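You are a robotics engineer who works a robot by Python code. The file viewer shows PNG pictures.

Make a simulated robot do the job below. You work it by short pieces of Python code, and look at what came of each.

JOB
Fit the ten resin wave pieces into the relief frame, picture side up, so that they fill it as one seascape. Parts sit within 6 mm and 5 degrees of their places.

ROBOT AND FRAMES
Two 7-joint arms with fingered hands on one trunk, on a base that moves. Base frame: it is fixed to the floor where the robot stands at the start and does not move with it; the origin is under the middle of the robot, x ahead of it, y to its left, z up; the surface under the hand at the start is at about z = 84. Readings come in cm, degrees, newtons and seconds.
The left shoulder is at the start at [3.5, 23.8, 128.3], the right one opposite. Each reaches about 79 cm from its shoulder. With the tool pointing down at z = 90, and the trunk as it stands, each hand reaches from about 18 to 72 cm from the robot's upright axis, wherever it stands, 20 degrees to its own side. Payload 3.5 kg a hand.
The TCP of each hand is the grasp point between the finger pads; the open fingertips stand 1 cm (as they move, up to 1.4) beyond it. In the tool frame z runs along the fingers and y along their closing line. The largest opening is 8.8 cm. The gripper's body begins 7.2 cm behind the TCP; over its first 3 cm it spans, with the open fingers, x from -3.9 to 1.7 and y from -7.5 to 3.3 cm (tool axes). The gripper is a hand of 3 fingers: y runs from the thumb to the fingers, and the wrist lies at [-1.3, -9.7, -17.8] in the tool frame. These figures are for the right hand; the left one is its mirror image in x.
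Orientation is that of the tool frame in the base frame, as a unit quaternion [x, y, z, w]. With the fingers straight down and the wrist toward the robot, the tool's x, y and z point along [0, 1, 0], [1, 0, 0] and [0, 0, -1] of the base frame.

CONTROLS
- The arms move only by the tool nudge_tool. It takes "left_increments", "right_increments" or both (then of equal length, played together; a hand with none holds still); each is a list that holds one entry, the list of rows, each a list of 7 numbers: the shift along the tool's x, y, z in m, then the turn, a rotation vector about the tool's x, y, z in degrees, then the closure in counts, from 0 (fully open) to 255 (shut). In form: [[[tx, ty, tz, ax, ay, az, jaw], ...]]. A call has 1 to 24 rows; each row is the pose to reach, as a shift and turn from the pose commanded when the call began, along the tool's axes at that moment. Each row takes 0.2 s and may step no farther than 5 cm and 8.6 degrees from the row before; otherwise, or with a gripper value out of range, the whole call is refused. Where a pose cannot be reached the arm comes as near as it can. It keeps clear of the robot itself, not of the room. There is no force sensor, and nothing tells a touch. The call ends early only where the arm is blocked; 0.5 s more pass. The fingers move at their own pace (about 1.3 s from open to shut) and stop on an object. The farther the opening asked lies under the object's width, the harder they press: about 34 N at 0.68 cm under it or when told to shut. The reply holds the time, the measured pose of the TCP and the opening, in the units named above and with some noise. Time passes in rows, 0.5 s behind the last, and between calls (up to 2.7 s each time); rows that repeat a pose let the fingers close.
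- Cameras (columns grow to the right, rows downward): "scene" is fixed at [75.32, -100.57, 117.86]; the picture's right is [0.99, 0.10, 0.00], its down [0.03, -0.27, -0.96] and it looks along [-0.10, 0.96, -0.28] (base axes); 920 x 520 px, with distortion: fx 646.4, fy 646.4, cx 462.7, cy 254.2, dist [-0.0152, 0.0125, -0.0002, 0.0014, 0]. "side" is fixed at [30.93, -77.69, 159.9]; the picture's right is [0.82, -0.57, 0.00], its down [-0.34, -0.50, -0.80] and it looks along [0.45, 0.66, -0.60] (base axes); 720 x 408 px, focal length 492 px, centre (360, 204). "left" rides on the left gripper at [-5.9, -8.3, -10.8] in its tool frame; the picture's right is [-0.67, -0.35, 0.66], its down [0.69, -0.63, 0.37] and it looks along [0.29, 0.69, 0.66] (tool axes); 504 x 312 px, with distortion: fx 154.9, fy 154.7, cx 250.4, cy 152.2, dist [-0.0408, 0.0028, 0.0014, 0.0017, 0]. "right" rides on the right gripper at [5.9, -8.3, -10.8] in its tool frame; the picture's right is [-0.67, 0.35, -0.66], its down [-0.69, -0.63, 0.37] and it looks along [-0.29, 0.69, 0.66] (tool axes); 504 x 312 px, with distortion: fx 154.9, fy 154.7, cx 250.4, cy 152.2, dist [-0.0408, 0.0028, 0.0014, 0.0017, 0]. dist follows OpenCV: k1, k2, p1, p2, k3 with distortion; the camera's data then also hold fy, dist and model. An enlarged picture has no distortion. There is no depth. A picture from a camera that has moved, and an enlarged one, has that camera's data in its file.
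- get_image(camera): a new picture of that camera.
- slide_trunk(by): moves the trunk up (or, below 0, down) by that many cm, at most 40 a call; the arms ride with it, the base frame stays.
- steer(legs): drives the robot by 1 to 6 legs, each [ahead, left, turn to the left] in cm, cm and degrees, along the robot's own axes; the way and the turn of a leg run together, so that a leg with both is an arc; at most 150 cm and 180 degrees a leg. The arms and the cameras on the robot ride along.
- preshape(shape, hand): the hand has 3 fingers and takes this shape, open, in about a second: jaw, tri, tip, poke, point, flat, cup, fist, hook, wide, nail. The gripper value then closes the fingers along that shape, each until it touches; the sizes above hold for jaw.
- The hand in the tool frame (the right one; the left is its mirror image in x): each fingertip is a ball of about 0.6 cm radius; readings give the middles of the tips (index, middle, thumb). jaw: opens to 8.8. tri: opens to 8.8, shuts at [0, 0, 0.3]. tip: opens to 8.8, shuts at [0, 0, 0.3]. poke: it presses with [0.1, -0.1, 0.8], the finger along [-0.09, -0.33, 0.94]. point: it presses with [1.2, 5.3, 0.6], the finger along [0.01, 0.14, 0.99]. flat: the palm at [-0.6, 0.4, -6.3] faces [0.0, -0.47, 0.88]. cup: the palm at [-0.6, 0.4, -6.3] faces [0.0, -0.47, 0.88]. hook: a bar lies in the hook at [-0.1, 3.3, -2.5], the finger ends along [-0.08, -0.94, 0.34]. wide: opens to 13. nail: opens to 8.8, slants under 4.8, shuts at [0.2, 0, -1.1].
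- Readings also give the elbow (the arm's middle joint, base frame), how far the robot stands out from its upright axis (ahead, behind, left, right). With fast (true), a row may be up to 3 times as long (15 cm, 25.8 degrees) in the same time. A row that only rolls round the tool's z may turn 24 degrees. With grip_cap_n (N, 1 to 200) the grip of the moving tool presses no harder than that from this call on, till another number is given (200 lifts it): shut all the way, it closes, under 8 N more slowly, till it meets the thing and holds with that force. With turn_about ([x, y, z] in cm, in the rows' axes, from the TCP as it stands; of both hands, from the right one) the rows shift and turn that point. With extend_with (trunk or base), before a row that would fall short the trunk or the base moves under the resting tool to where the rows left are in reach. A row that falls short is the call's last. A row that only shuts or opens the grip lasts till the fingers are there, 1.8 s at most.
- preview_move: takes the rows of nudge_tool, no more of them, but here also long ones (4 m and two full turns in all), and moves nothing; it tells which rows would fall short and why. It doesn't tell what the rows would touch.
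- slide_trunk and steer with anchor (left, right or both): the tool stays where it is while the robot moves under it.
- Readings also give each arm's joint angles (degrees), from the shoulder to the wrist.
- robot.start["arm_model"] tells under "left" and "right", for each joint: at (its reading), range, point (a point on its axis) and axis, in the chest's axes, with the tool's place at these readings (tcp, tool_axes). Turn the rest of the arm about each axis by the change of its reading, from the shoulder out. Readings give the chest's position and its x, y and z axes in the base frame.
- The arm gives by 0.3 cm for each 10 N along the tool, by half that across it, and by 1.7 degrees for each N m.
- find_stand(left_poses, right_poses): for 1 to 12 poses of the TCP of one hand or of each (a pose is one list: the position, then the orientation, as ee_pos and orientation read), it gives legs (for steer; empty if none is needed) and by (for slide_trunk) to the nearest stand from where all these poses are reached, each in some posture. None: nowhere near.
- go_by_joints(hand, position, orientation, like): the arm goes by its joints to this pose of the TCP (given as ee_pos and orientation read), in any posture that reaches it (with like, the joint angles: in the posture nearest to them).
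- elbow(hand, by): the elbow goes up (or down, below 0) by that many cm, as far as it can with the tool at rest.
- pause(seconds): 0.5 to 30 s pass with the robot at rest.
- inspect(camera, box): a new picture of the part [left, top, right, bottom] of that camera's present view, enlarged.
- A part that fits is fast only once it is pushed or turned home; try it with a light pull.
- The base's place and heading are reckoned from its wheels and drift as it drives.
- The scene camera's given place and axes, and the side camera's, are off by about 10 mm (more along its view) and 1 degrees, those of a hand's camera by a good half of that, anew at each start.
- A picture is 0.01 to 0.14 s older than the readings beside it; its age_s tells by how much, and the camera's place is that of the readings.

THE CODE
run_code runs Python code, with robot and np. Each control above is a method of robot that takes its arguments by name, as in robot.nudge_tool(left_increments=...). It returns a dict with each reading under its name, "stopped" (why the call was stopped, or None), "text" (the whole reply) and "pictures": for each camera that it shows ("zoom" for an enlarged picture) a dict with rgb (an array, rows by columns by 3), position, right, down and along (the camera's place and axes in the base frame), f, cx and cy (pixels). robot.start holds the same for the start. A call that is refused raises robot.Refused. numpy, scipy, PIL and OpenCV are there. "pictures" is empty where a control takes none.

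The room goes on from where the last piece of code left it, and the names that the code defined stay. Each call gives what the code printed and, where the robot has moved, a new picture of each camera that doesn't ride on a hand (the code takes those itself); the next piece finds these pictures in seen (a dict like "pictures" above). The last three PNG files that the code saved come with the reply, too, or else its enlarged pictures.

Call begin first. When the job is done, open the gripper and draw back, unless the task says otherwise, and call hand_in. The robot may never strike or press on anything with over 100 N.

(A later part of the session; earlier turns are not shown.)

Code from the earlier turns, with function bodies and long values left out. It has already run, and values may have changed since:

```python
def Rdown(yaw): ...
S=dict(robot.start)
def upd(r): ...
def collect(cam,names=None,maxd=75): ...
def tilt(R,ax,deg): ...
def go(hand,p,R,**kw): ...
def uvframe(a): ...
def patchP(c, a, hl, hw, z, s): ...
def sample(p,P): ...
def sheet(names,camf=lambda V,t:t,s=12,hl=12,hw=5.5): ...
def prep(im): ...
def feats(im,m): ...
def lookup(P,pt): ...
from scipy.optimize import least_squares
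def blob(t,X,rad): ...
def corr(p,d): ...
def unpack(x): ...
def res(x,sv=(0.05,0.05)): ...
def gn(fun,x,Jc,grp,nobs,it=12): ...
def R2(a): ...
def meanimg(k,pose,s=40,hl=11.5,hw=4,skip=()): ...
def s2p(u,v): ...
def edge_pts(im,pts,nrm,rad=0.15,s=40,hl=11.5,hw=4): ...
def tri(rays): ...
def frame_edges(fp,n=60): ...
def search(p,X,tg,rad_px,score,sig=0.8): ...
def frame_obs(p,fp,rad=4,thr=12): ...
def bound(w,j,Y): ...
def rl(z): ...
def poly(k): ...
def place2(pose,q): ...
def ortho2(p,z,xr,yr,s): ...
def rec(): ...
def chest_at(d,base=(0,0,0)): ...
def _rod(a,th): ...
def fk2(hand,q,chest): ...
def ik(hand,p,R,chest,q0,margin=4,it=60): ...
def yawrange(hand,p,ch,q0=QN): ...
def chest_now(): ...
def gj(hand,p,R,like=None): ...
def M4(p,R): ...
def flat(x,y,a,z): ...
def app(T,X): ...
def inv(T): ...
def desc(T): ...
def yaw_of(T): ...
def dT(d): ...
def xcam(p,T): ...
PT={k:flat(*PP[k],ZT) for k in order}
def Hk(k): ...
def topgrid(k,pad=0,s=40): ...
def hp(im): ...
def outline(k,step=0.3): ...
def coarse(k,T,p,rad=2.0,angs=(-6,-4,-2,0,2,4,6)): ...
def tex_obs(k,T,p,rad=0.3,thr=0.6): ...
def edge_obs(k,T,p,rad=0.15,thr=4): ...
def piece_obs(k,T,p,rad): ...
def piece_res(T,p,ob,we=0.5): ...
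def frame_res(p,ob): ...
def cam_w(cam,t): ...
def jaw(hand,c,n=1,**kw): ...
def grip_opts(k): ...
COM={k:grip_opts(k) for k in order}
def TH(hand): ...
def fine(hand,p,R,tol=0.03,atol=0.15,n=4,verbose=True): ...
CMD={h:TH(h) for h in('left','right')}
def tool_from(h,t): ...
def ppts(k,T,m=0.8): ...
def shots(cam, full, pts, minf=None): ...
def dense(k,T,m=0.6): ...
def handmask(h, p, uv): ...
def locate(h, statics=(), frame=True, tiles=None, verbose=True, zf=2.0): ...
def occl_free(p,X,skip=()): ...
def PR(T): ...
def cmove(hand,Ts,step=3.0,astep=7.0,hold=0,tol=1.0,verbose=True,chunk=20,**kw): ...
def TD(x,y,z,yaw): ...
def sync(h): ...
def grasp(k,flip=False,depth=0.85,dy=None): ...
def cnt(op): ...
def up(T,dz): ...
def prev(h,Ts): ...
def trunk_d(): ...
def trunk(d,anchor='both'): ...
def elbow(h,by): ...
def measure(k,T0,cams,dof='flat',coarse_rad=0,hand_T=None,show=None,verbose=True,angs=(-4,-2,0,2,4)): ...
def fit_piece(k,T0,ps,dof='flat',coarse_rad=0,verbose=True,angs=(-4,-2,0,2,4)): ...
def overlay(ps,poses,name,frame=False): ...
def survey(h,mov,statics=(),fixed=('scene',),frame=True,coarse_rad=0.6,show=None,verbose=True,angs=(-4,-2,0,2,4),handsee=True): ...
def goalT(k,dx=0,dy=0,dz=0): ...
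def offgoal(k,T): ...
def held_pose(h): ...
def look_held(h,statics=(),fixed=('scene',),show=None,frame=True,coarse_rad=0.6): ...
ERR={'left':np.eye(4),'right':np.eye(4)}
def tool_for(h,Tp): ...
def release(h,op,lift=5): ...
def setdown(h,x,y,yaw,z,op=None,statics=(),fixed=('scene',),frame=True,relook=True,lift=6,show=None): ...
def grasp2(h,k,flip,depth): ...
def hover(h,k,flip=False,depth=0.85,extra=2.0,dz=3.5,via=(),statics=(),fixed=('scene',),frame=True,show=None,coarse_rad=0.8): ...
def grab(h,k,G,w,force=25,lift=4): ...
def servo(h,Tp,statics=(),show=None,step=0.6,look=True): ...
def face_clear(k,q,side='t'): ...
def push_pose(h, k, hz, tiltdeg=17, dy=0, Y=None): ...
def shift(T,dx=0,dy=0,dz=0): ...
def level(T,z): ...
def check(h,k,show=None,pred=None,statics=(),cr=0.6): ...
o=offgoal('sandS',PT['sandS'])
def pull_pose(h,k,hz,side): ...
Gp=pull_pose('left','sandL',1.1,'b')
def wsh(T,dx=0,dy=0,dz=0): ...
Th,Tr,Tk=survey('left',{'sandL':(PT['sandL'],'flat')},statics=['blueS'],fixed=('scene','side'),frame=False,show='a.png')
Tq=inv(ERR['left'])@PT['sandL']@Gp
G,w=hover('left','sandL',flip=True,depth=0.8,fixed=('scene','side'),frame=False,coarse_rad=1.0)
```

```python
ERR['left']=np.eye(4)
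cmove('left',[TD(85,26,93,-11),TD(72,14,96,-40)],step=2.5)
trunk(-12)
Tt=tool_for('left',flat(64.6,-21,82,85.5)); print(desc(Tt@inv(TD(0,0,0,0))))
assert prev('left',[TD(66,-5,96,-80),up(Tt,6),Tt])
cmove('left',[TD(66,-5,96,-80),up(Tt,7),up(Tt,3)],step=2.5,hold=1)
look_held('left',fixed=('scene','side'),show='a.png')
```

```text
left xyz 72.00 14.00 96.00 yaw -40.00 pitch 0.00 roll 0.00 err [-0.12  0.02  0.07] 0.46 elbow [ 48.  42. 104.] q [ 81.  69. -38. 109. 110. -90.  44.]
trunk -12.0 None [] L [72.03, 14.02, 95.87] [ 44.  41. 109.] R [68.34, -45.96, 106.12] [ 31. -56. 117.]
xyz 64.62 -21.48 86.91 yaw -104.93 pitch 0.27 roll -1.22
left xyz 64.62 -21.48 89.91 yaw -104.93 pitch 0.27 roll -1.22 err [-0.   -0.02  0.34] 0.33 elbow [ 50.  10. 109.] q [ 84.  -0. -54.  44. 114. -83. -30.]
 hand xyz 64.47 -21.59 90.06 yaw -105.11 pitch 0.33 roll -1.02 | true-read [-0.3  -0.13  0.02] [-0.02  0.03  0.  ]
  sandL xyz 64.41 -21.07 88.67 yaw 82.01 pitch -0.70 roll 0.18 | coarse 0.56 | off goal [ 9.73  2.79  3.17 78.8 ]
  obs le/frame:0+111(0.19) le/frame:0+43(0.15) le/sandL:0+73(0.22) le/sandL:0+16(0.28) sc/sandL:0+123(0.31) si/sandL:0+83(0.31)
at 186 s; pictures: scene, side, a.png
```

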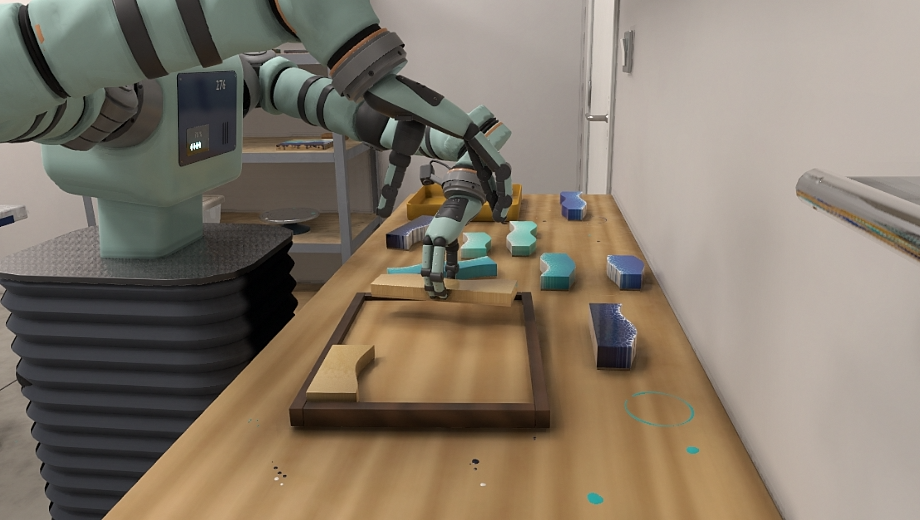

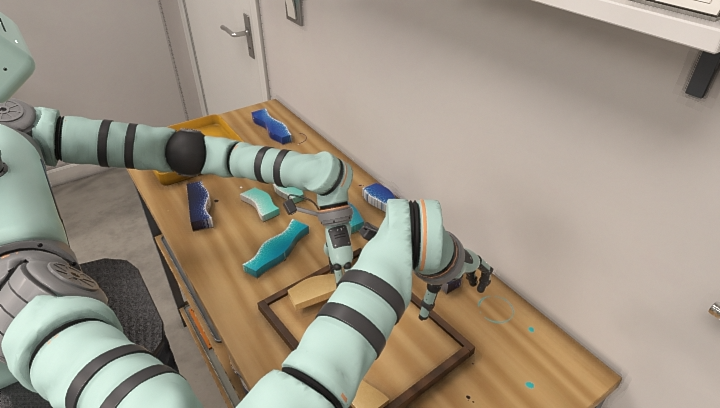

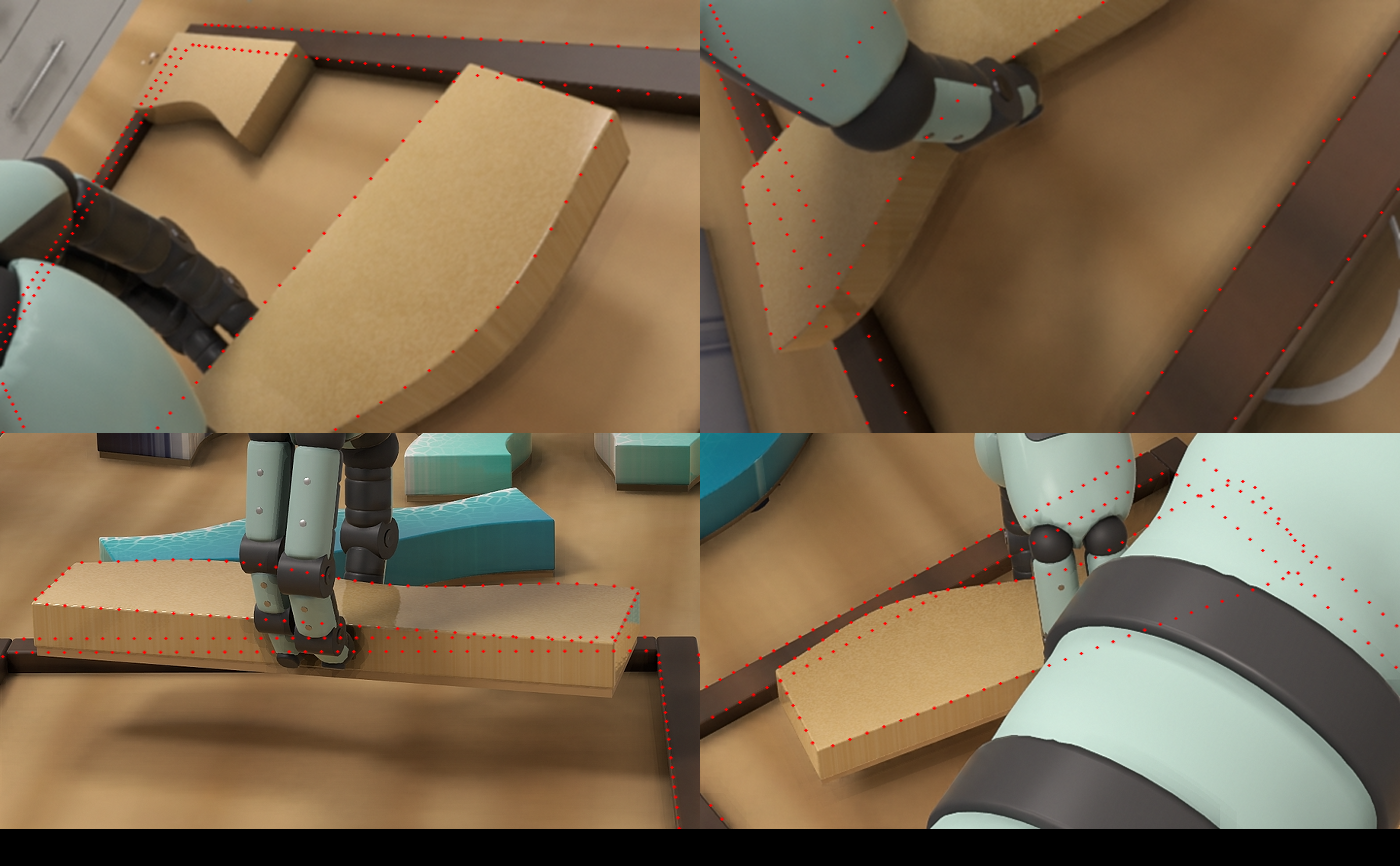

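```python
setdown('left',63.7,-21,82,85.5,relook=False,op=5.8)
cmove('left',[TD(66,-5,98,-70),TD(68,30,104,-10)],step=3)
trunk(-3)
G,w=hover('right','sandL',depth=0.8,via=[TD(65,-30,98,40)],statics=['sandS'])
grab('right','sandL',G,w,force=14)
look_held('right')
ERR['right']=np.eye(4)
Tt=tool_for('right',goalT('sandL',2.0,0.0,2.8))
assert prev('right',[TD(62,-24,92,40),Tt])
cmove('right',[TD(62,-24,92,40),up(Tt,1),Tt],step=2,hold=1)
look_held('right',show='a.png')
```

```text
left xyz 64.06 -21.37 88.07 yaw -105.12 pitch -0.31 roll -0.73 err [-0.16 -0.06  0.09] 0.1 elbow [ 50.  11. 107.] q [ 81.  -0. -55.  46. 112. -80. -31.]
left xyz 64.06 -21.37 86.87 yaw -105.12 pitch -0.31 roll -0.73 err [-0.15 -0.    0.03] 0.22 elbow [ 49.  10. 107.] q [ 80.  -1. -55.  45. 112. -79. -33.]
released 5.97
left xyz 64.06 -21.37 92.87 yaw -105.12 pitch -0.31 roll -0.73 err [-0.16  0.05  0.29] 0.12 elbow [ 51.  11. 109.] q [ 85.   2. -53.  51. 115. -84. -24.]
left xyz 68.00 30.00 104.00 yaw -10.00 pitch 0.00 roll 0.00 err [-0.25 -0.01  0.03] 0.29 elbow [ 34.  49. 120.] q [ 66.  90. -48. 111. 100. -71.  52.]
trunk -3.0 None [] L [67.73, 29.9, 104.07] [ 34.  47. 125.] R [68.29, -45.87, 105.89] [ 30. -55. 121.]
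right xyz 63.73 -21.21 90.30 yaw 75.67 pitch 0.00 roll 0.00 err [ 0.22 -0.1   0.09] 0.46 elbow [ 38. -45. 109.] q [ 40.  47. -40.  88. 106. -75. -25.]
 hand xyz 63.87 -21.16 90.45 yaw 75.42 pitch -0.05 roll 0.16 | true-read [-0.03  0.09 -0.02] [ 0.27 -0.03 -0.03]
  sandL xyz 63.71 -20.95 85.50 yaw 81.77 pitch 0.00 roll 0.00 | coarse 0.95 | off goal [ 9.03  2.95  0.   78.56]
  obs ri/frame:0+37(0.23) ri/frame:0+103(0.24) ri/frame:0+14(0.25) ri/sandL:0+101(0.24) sc/sandL:0+146(0.28)
right xyz 63.77 -21.27 86.82 yaw 75.47 pitch 0.26 roll -0.04 err [-0.01 -0.05 -0.11] 0.32 elbow [ 37. -45. 108.] q [ 38.  44. -40.  84. 103. -72. -30.]
grip 3.48 expected 3.96 [[0.46, 2.31, 0.33], [-0.87, 2.39, 0.27], [0.05, -2.36, 0.17]]
right xyz 63.77 -21.27 90.82 yaw 75.47 pitch 0.26 roll -0.04 err [-0.   -0.07 -0.08] 0.32 elbow [ 38. -46. 110.] q [ 40.  48. -40.  89. 106. -75. -24.]
after lift 3.32
 hand xyz 63.69 -21.23 90.74 yaw 75.27 pitch 0.15 roll 0.02 | true-read [-0.07  0.09  0.09] [ 0.   -0.04  0.  ]
  sandL xyz 63.65 -21.21 89.46 yaw 81.55 pitch 0.22 roll 0.01 | coarse 0.65 | off goal [ 8.96  2.7   3.96 78.34]
  obs ri/frame:0+30(0.06) ri/frame:0+5(0.04) ri/frame:0+29(0.09) ri/frame:0+15(0.25) ri/sandL:0+73(0.15) sc/sandL:0+116(0.23)
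right xyz 56.83 -24.33 89.58 yaw -3.07 pitch -0.08 roll 0.04 err [ 0.1   0.02 -0.02] 0.3 elbow [ 28. -47. 104.] q [ 17.  45. -35. 124.  45. -96.  85.]
 hand xyz 56.91 -24.32 89.63 yaw -2.88 pitch -0.38 roll 0.06 | true-read [ 0.08 -0.09  0.  ] [-0.02 -0.07 -0.05]
  sandL xyz 56.91 -24.27 88.35 yaw 2.78 pitch -1.45 roll 0.24 | coarse 0.70 | off goal [ 2.06  0.02  2.85 -0.43]
  obs ri/frame:0+152(0.01) ri/frame:0+27(0.26) ri/sandL:0+55(0.27) sc/sandL:0+125(0.25)
at 210 s; pictures: scene, side, a.png
```

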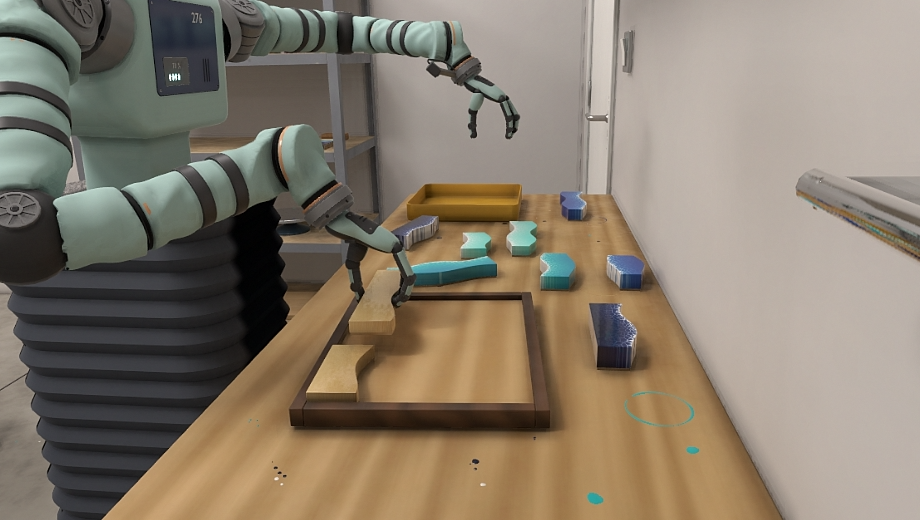

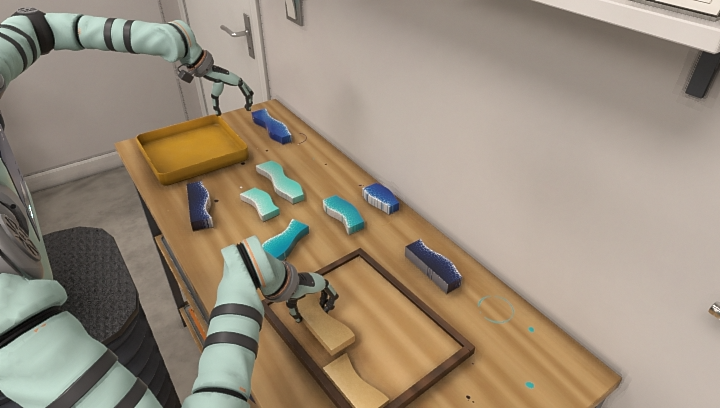

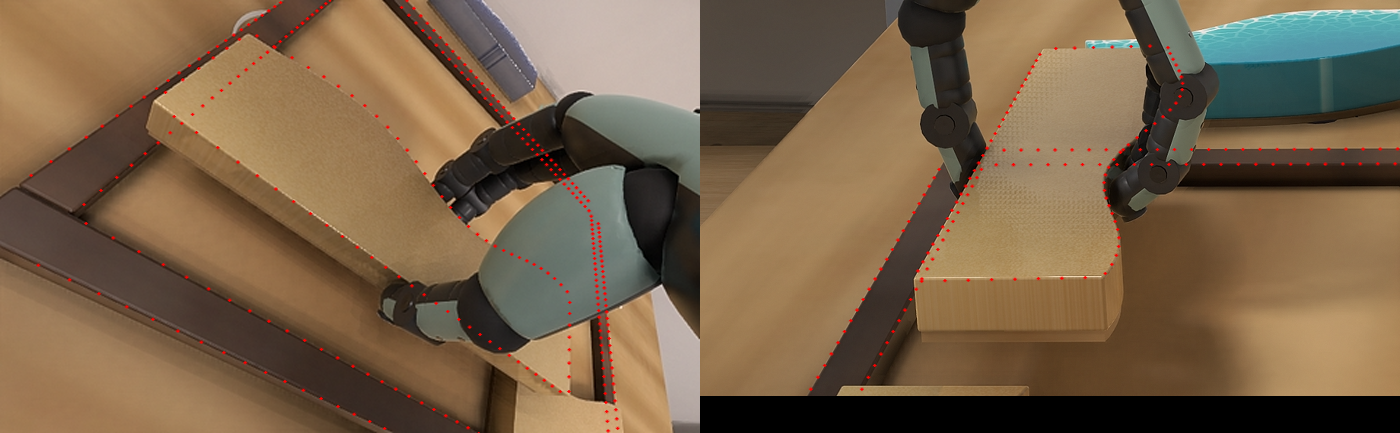

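```python
servo('right',goalT('sandL',2.0,0.05,2.0),statics=['sandS'])
servo('right',goalT('sandL',2.0,-0.03,1.0))
servo('right',goalT('sandL',2.0,-0.05,0.35),show='a.png')
```

```text
hand xyz 56.86 -24.29 88.82 yaw -2.26 pitch 1.26 roll -0.21 | true-read [ 0.09 -0.08  0.08] [-0.   -0.17 -0.  ]
  sandL xyz 56.85 -24.23 87.50 yaw 3.41 pitch 0.36 roll -0.02 | coarse 0.00 | off goal [2.   0.07 2.   0.19]
  obs ri/frame:0+144(0.03) ri/frame:0+15(0.79) ri/sandS:0+0(0.00) ri/sandL:0+62(0.45) sc/sandL:0+123(0.39)
 hand xyz 56.93 -24.38 87.82 yaw -2.32 pitch 0.92 roll -0.29 | true-read [ 0.19 -0.01 -0.05] [-0.02  0.    0.07]
  sandL xyz 56.91 -24.33 86.52 yaw 3.39 pitch 0.39 roll -0.06 | coarse 0.00 | off goal [ 2.05 -0.04  1.02  0.18]
  obs ri/frame:0+148(0.03) ri/frame:0+20(0.21) ri/sandL:0+82(0.34) sc/sandL:0+125(0.30)
 hand xyz 56.88 -24.39 87.21 yaw -2.79 pitch 0.53 roll -0.22 | true-read [ 0.16 -0.04 -0.01] [-0.04  0.02 -0.04]
  sandL xyz 56.87 -24.33 85.90 yaw 2.89 pitch -0.14 roll -0.07 | coarse 0.00 | off goal [ 2.02 -0.04  0.4  -0.33]
  obs ri/frame:0+147(0.02) ri/frame:0+23(0.18) ri/sandL:0+84(0.28) sc/sandL:0+125(0.26)
at 212 s; pictures: scene, side, a.png
```

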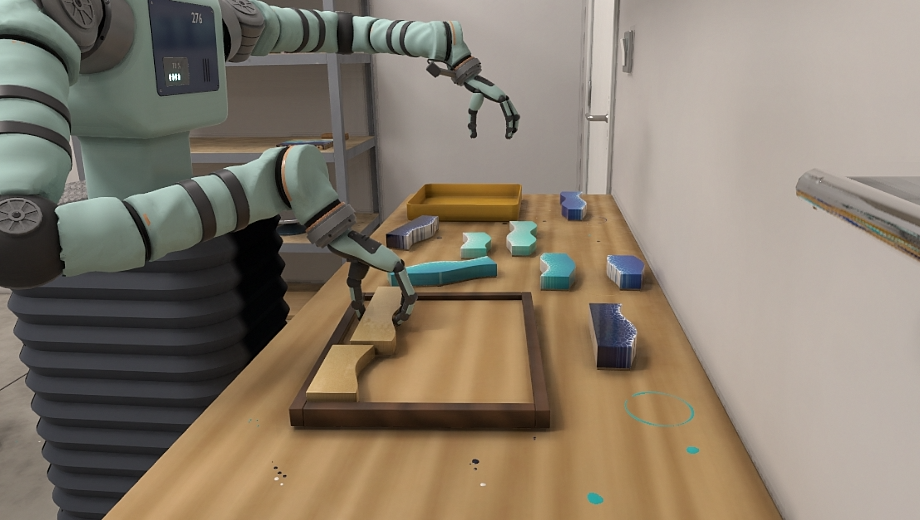

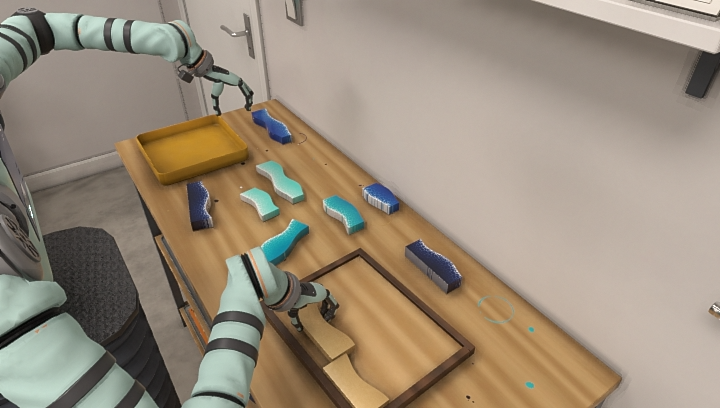

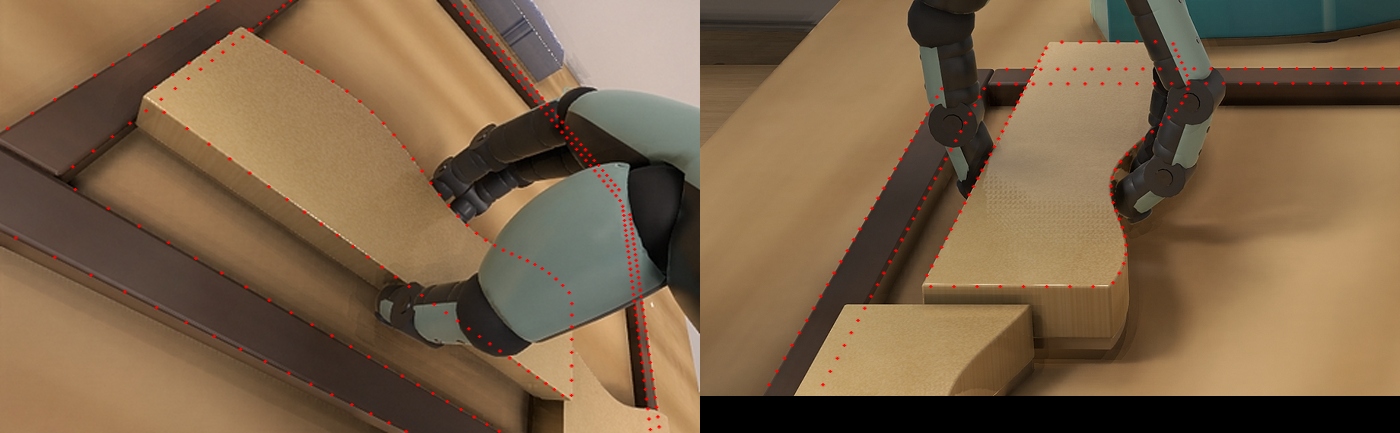

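```python
def let_go(k,w,dx=2.0,dy=0.0):
    servo('right',goalT(k,dx,dy,0.0),look=False)
    release('right',w+0.8,lift=4.5); PT[k]=goalT(k,dx,dy,0)
def draw_home(k,end=0.0,hz=1.1,tiltdeg=17,dy=0,show='a.png',over=0.15,statics=()):
    h='right'; jaw(h,0,2)
    Gp,v=push_pose(h,k,hz,tiltdeg,dy); Tq=inv(ERR[h])@PT[k]@Gp; print('push',v,app(Gp,S['right_fingertips'])[2])
    assert prev(h,[shift(Tq,0.6,0,4.5),shift(Tq,0.6),shift(Tq,-2.4)])
    cmove(h,[shift(Tq,0.6,0,4.5),shift(Tq,0.6,0,Hk(k))],step=1.5,hold=1,verbose=False); sync(h)
    Th,Tr=check(h,k,statics=statics); ERR[h]=Th@inv(Tr)
    o=offgoal(k,PT[k]); assert abs(o[3])<2.5 and abs(o[1])<0.4
    Tq=inv(ERR[h])@PT[k]@Gp; d=o[0]-end-0.5
    cmove(h,[shift(Tq,0.6),shift(Tq,-d)],step=0.5,hold=1,verbose=False)
    check(h,k,pred=shift(PT[k],-d-0.1),statics=statics); o=offgoal(k,PT[k]); assert -0.3<o[0]-end<1.0
    cmove(h,[shift(CMD[h],-(o[0]-end)-over)],step=0.3,hold=1,verbose=False)
    check(h,k,show,pred=goalT(k,end),statics=statics); print(S['right_fingertips'],S['right_elbow'])
let_go('sandL',w,dy=-0.04)
draw_home('sandL',end=-0.02,hz=1.05)
```

```text
released 4.72
right xyz 56.70 -24.34 91.32 yaw -2.42 pitch 0.66 roll -0.13 err [ 0.07 -0.1  -0.14] 0.18 elbow [ 29. -47. 104.] q [  18.   45.  -33.  125.   49. -100.   85.]
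push [  2.43  -15.124] [-6.679  2.622  4.115]
 hand xyz 55.31 -23.00 90.02 yaw -11.65 pitch 17.19 roll 0.23 | true-read [ 0.09 -0.07 -0.01] [-0.02  0.15  0.09]
  sandL xyz 56.81 -24.36 85.50 yaw 3.09 pitch 0.00 roll 0.00 | coarse 0.76 | off goal [ 1.96 -0.06  0.   -0.12]
  obs ri/frame:0+114(0.11) ri/frame:0+39(0.22) ri/sandL:0+91(0.41) sc/sandL:0+118(0.40)
 hand xyz 53.30 -23.21 88.21 yaw -12.29 pitch 16.96 roll -0.38 | true-read [ 0.14 -0.16  0.08] [0.03 0.17 0.05]
  sandL xyz 55.21 -24.39 85.50 yaw 3.20 pitch 0.00 roll 0.00 | coarse 0.79 | off goal [ 0.35 -0.01  0.   -0.01]
  obs ri/frame:0+124(0.04) ri/frame:0+20(1.37) ri/sandL:0+86(0.33) sc/sandL:0+116(0.26)
 hand xyz 52.82 -23.23 88.27 yaw -12.25 pitch 17.07 roll -0.41 | true-read [ 0.24 -0.15 -0.02] [0.02 0.18 0.06]
  sandL xyz 54.84 -24.41 85.50 yaw 3.22 pitch 0.00 roll 0.00 | coarse 0.76 | off goal [-0.01 -0.    0.    0.01]
  obs ri/frame:0+124(0.05) ri/frame:0+5(0.31) ri/sandL:0+90(0.24) sc/sandL:0+116(0.29)
[[0.45, 5.01, 0.22], [-0.87, 5.13, 0.37], [-0.07, -5.0, 0.1]] [29.22, -44.46, 102.34]
at 221 s; pictures: scene, side, a.png
```

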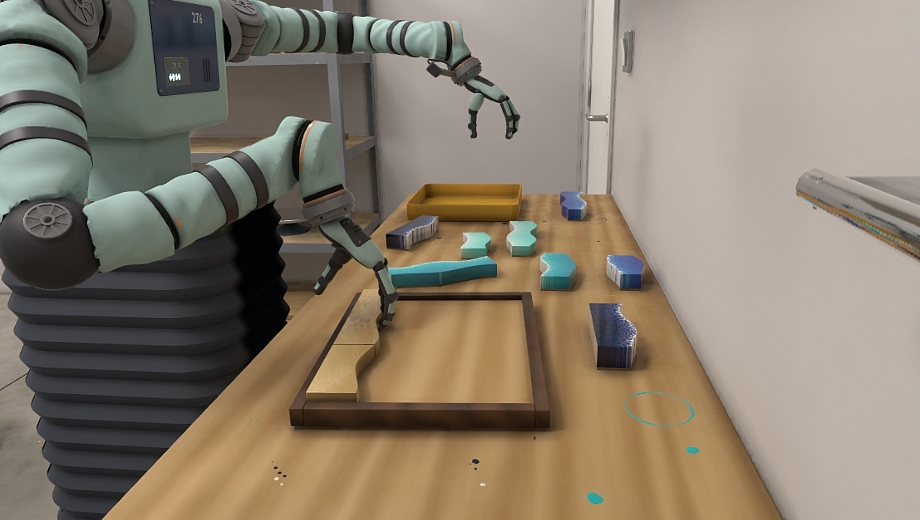

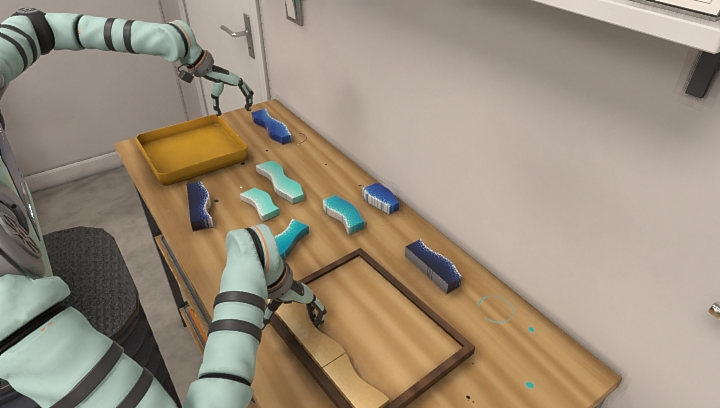

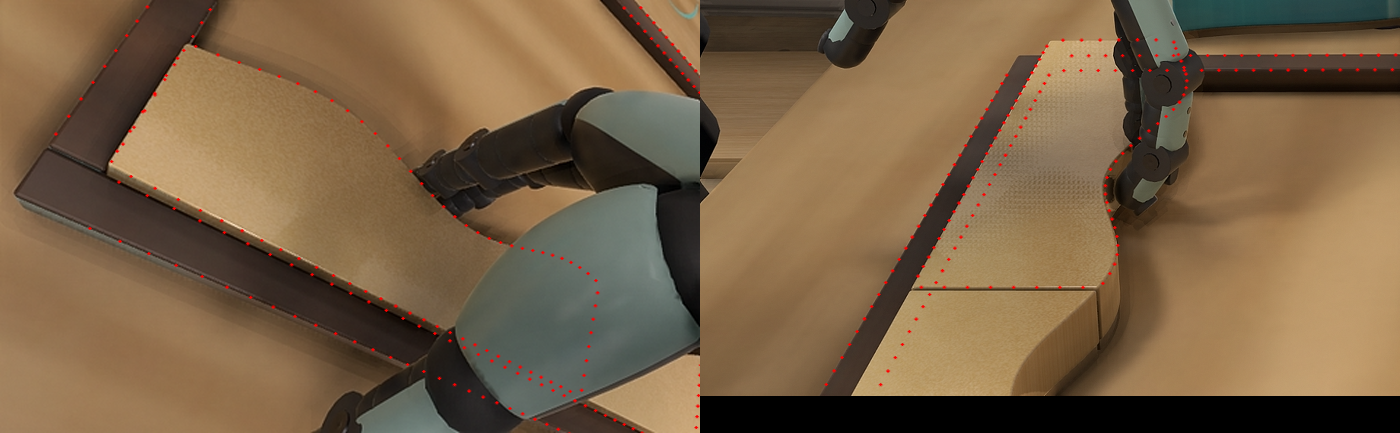

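```python
def back_off(dz=7): cmove('right',[shift(CMD['right'],0.7),shift(CMD['right'],0.9,0,dz)],step=2,verbose=False)
back_off()
cmove('right',[TD(66,-12,98,10)])
sync('left'); cmove('left',[TD(66,50,108,10)])
trunk(-15)
ERR['right']=np.eye(4)
G,w=hover('right','mintS',depth=0.9,via=[TD(65,10,94,5)],fixed=('scene','side'),frame=False,show='a.png')
```

```text
right xyz 66.00 -12.00 98.00 yaw 10.00 pitch 0.00 roll 0.00 err [ 0.12  0.06 -0.16] 0.6 elbow [ 41. -37. 106.] q [  43.   28.  -37.  106.   58. -107.   78.]
left xyz 66.00 50.00 108.00 yaw 10.00 pitch 0.00 roll 0.00 err [-0.08  0.23  0.19] 0.12 elbow [ 27.  50. 129.] q [ 48.  96. -50.  88. 100. -55.  37.]
trunk -15.0 None [] L [65.85, 50.18, 108.31] [ 27.  49. 122.] R [66.08, -12.13, 98.07] [ 49. -37.  99.]
right xyz 66.18 15.91 89.00 yaw -3.21 pitch 0.00 roll 0.00 err [ 0.1   0.1  -0.12] 0.48 elbow [ 50. -13. 106.] q [  90.   -4.  -66.   64.   70. -110.  120.]
 hand xyz 66.38 15.91 88.90 yaw -2.70 pitch 0.02 roll 0.18 | true-read [ 0.14 -0.16  0.13] [-0.02 -0.    0.  ]
  mintS xyz 65.14 15.58 84.00 yaw 4.37 pitch 0.00 roll 0.00 | coarse 0.72 | off goal [ 8.5  35.61 -1.5   1.74]
  obs ri/mintS:28+55(0.08) sc/mintS:42+64(0.04) si/mintS:16+49(0.12)
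at 233 s; pictures: scene, side, a.png
```

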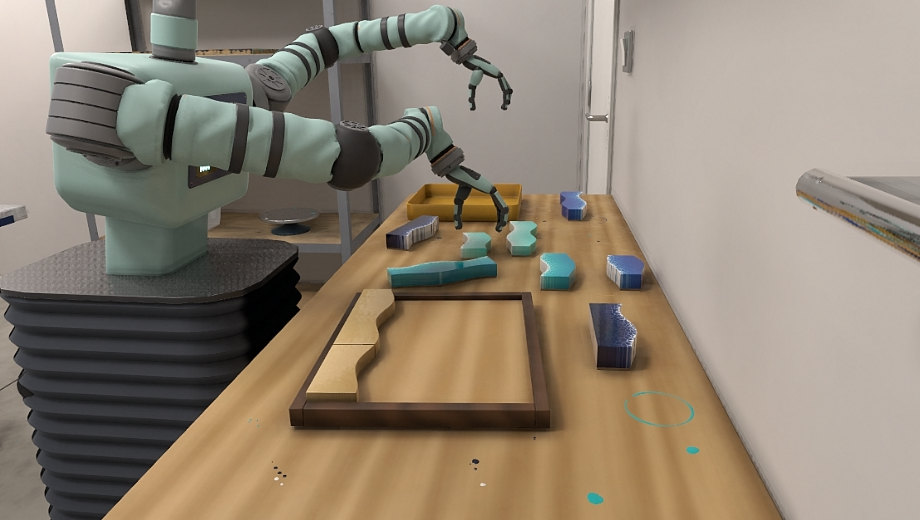

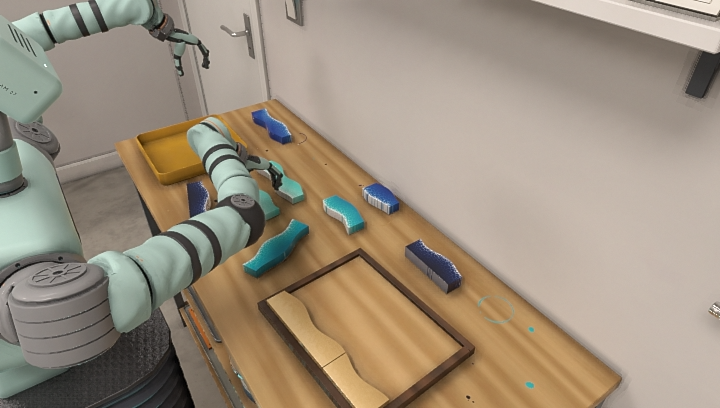

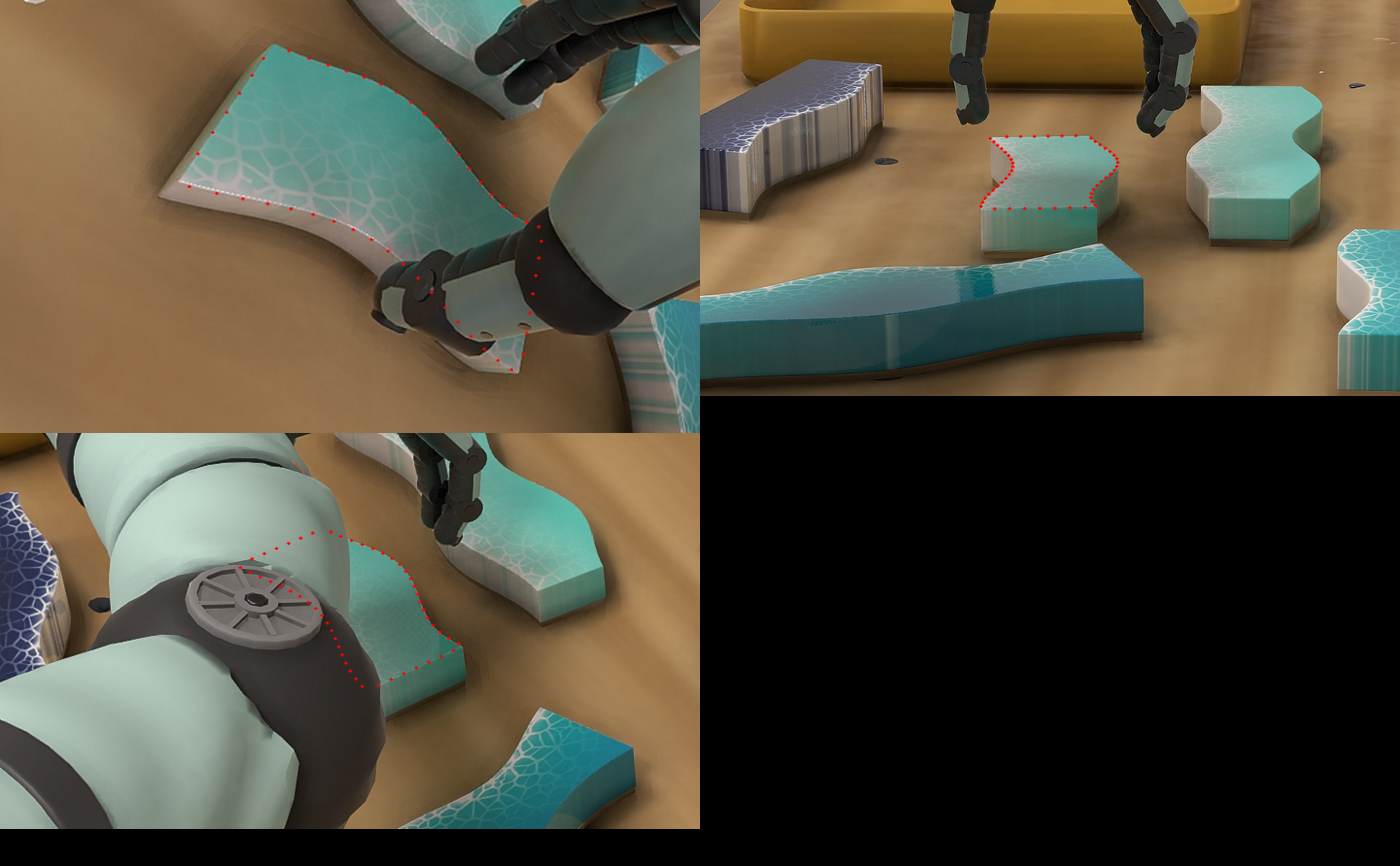

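```python
jaw('right',cnt(w+1.1),2)
grab('right','mintS',G,w,force=14,lift=6)
ERR['right']=np.eye(4)
cmove('right',[TD(65,5,95,0),TD(64,-14,95,0)],step=3)
trunk(-4)
def bring(k,dy=0,z=3.0,dx=2.0,statics=(),show='a.png'):
    ERR['right']=np.eye(4); Tt=tool_for('right',goalT(k,dx,dy,z))
    assert prev('right',[up(Tt,2),Tt,up(Tt,-z)])
    cmove('right',[up(Tt,2),Tt],step=2.5,hold=1)
    look_held('right',statics,show=show,coarse_rad=0.8)
bring('mintS')
```

```text
right xyz 66.04 16.07 85.37 yaw -3.22 pitch 0.01 roll 0.02 err [ 0.04 -0.28  0.1 ] 0.14 elbow [ 51. -13. 107.] q [  94.   -4.  -77.   62.   73. -100.  123.]
grip 3.73 expected 4.28 [[0.53, 2.47, 0.34], [-0.95, 2.5, 0.33], [-0.02, -2.48, 0.16]]
right xyz 66.04 16.07 91.37 yaw -3.22 pitch 0.01 roll 0.02 err [ 0.   -0.13  0.1 ] 0.14 elbow [ 51. -13. 113.] q [ 104.    0.  -79.   66.   86. -102.  125.]
after lift 3.63
right xyz 64.00 -14.00 95.00 yaw 0.00 pitch 0.00 roll 0.00 err [-0.34 -0.17  0.32] 0.4 elbow [ 49. -43. 116.] q [  92.   60.  -75.  126.   86. -100.  121.]
trunk -4.0 None [] L [66.02, 50.11, 108.04] [ 28.  50. 129.] R [63.73, -14.38, 95.06] [ 46. -42. 120.]
right xyz 61.70 -20.04 90.00 yaw -4.96 pitch 0.00 roll 0.00 err [-0.11 -0.09 -0.04] 0.44 elbow [ 43. -46. 118.] q [ 64.  57. -84. 116.  54. -84. 119.]
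 hand xyz 61.58 -20.16 90.05 yaw -5.10 pitch 0.33 roll 0.08 | true-read [ 0.12 -0.15 -0.06] [-0.01 -0.08 -0.02]
  mintS xyz 60.40 -20.31 88.48 yaw 2.80 pitch 0.27 roll 0.12 | coarse 0.57 | off goal [1.75 0.04 2.98 0.17]
  obs ri/frame:0+65(0.03) ri/mintS:23+41(0.14) sc/mintS:38+63(0.13)
at 246 s; pictures: scene, side, a.png
```

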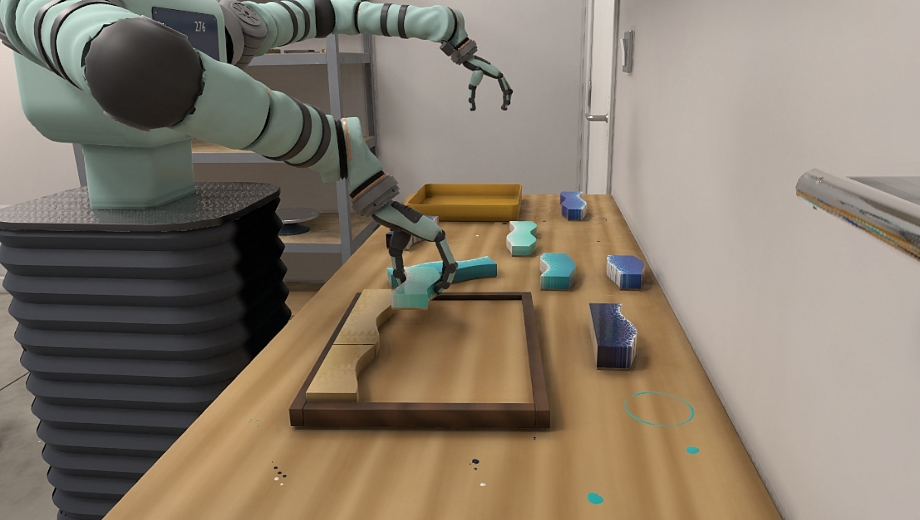

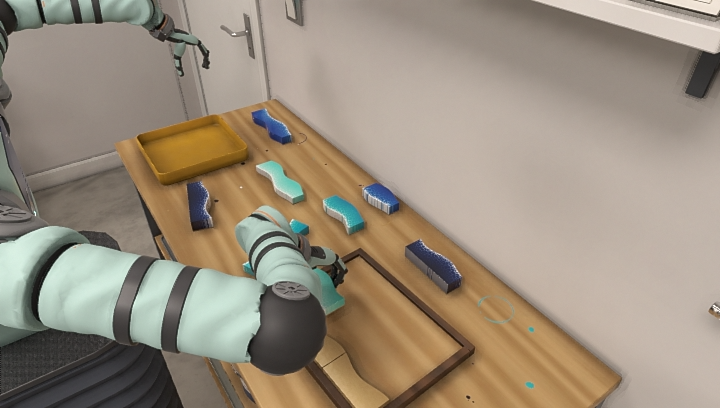

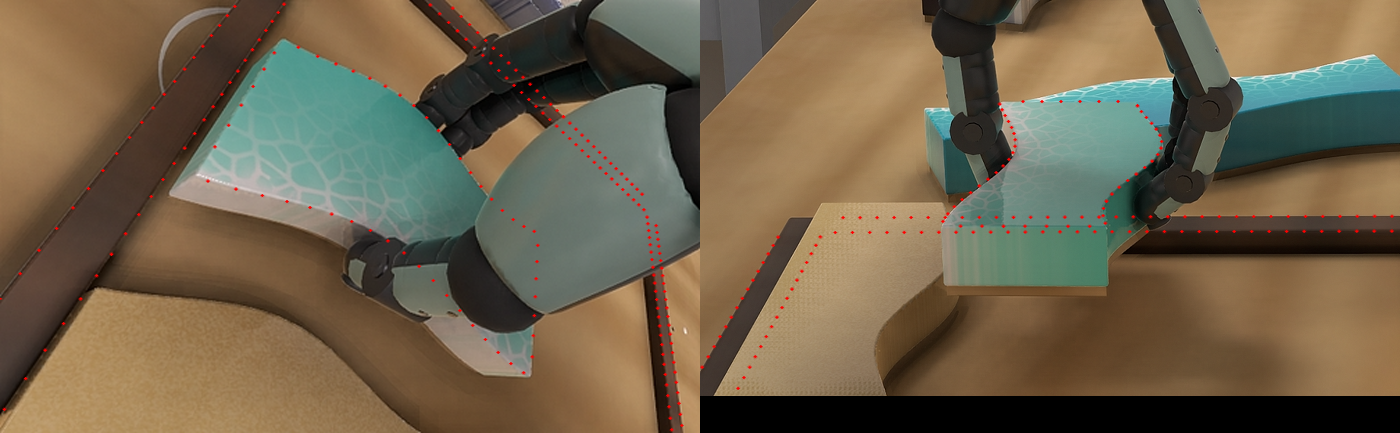

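```python
servo('right',goalT('mintS',2.1,-0.1,1.0))
servo('right',goalT('mintS',2.1,-0.03,0.3))
o=offgoal('mintS',PT['mintS']); assert o[2]<0.45 and abs(o[1])<0.15
let_go('mintS',w,dx=2.1,dy=0.01)
draw_home('mintS',end=-0.1,hz=1.1)
```

```text
hand xyz 61.89 -20.25 88.05 yaw -5.23 pitch -0.12 roll 0.13 | true-read [ 0.1  -0.07  0.07] [-0.03 -0.07  0.02]
  mintS xyz 60.70 -20.37 86.52 yaw 2.78 pitch -0.15 roll 0.10 | coarse 0.00 | off goal [ 2.05 -0.04  1.02  0.16]
  obs ri/frame:0+54(0.20) ri/mintS:23+41(0.12) sc/mintS:41+61(0.14)
 hand xyz 62.09 -20.24 87.36 yaw -5.24 pitch -0.21 roll -0.03 | true-read [ 0.1  -0.13  0.07] [-0.02 -0.01 -0.03]
  mintS xyz 60.88 -20.35 85.84 yaw 2.77 pitch -0.16 roll 0.06 | coarse 0.00 | off goal [ 2.23 -0.03  0.34  0.15]
  obs ri/frame:0+54(0.01) ri/mintS:23+41(0.11) sc/mintS:42+63(0.14)
released 5.06
right xyz 61.85 -20.08 91.44 yaw -5.36 pitch -0.05 roll -0.10 err [-0.04 -0.02  0.04] 0.68 elbow [ 43. -46. 119.] q [ 65.  57. -83. 117.  56. -85. 118.]
push [  3.754 -20.539] [-4.968  3.496  4.218]
 hand xyz 60.87 -18.56 90.28 yaw -18.35 pitch 17.10 roll -0.23 | true-read [ 0.13 -0.27 -0.1 ] [ 0.01  0.02 -0.03]
  mintS xyz 60.75 -20.36 85.50 yaw 2.52 pitch 0.00 roll 0.00 | coarse 0.73 | off goal [ 2.1  -0.03  0.   -0.1 ]
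  obs ri/frame:0+55(0.02) ri/frame:0+32(0.25) ri/mintS:30+45(0.09) sc/mintS:42+62(0.12)
 hand xyz 58.65 -18.71 88.39 yaw -17.96 pitch 17.18 roll -0.24 | true-read [ 0.07 -0.01  0.06] [ 0.01 -0.13  0.01]
  mintS xyz 58.98 -20.51 85.50 yaw 2.92 pitch 0.00 roll 0.00 | coarse 0.67 | off goal [ 0.33 -0.08  0.    0.3 ]
  obs ri/frame:0+75(0.02) ri/frame:0+34(0.24) ri/mintS:26+41(0.10) sc/mintS:42+64(0.12)
 hand xyz 58.07 -18.70 88.35 yaw -17.89 pitch 17.21 roll -0.25 | true-read [ 0.18 -0.11 -0.06] [ 0.02 -0.01 -0.  ]
  mintS xyz 58.49 -20.46 85.50 yaw 2.85 pitch 0.00 roll 0.00 | coarse 0.70 | off goal [-0.16 -0.01  0.    0.22]
  obs ri/frame:0+75(0.01) ri/frame:0+24(0.22) ri/mintS:26+41(0.12) sc/mintS:42+60(0.11)
[[0.49, 5.04, 0.15], [-0.91, 5.04, 0.3], [0.0, -5.1, 0.1]] [44.54, -44.07, 118.31]
at 264 s; pictures: scene, side, a.png
```

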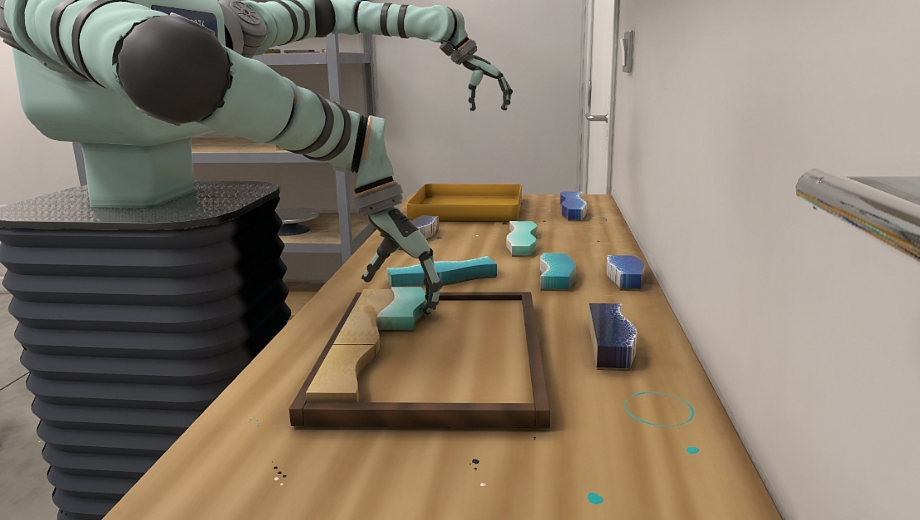

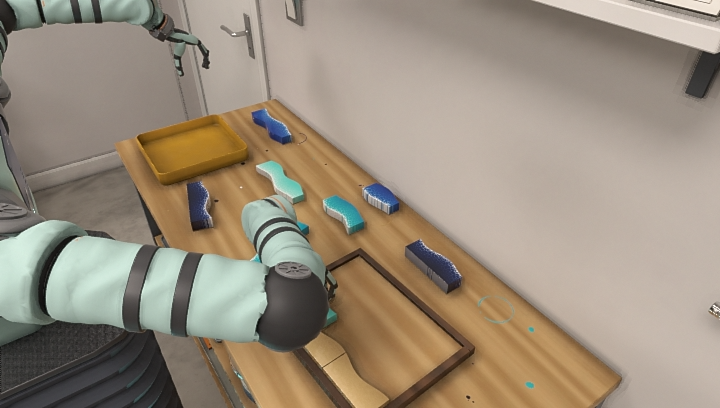

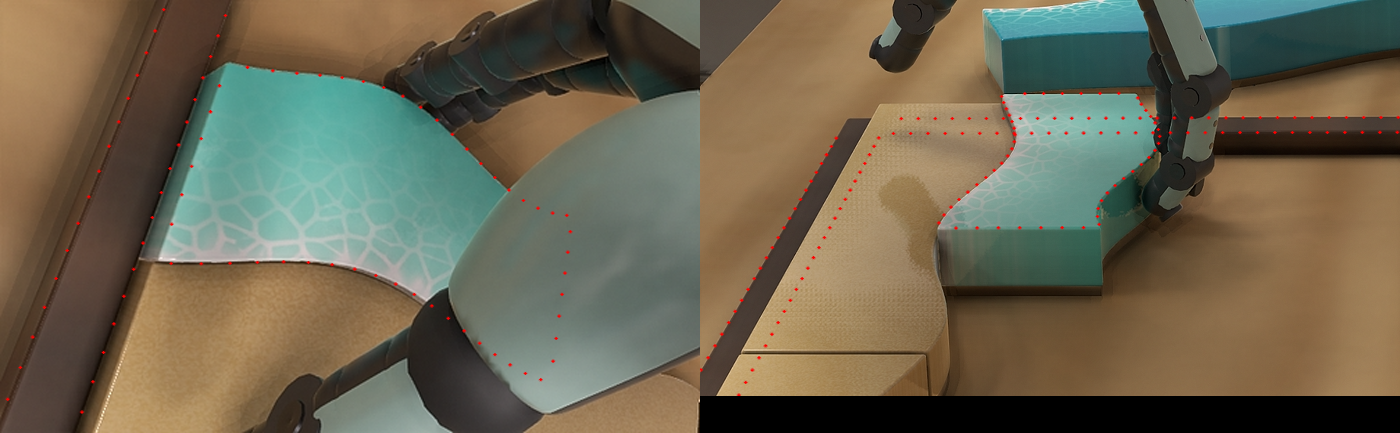

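```python
back_off()
cmove('right',[TD(68,2,96,0)])
trunk(-24)
ERR['right']=np.eye(4)
G,w=grasp2('right','mintL',False,0.9); Tg=PT['mintL']@G; print(desc(Tg@inv(TD(0,0,0,0))))
print(prev('right',[TD(70,12,93,0),up(Tg,5),Tg]))
```

```text
right xyz 68.00 2.00 96.00 yaw 0.00 pitch 0.00 roll -0.00 err [ 0.08 -0.23 -0.04] 0.3 elbow [ 50. -27. 120.] q [ 82.  20. -81.  83.  70. -90. 114.]
trunk -24.0 None [] L [65.95, 50.17, 108.24] [ 30.  48. 114.] R [68.1, 1.87, 96.14] [ 57. -28. 111.]
xyz 73.76 21.47 85.50 yaw -8.90 pitch 0.00 roll 0.00
right hand would fall short: row 2, 3 (row 2: the arm would meet the robot's body; short by 5.2 cm and 4.0 degrees; no clear posture reaches the last pose from here; it does with the base 7.1 cm ahead and 7.1 to the left; it does with the tool turned by [30.0, -5.0, 0.0] degrees about the base axes; with extend_with the robot looks for a place from which the rows are in reach)
right fingertips at the last pose, as now bent (base frame): [[78.7, 21.3, 85.2], [78.5, 19.9, 85.1], [68.8, 22.3, 85.4]]
False
at 273 s; pictures: scene, side
```

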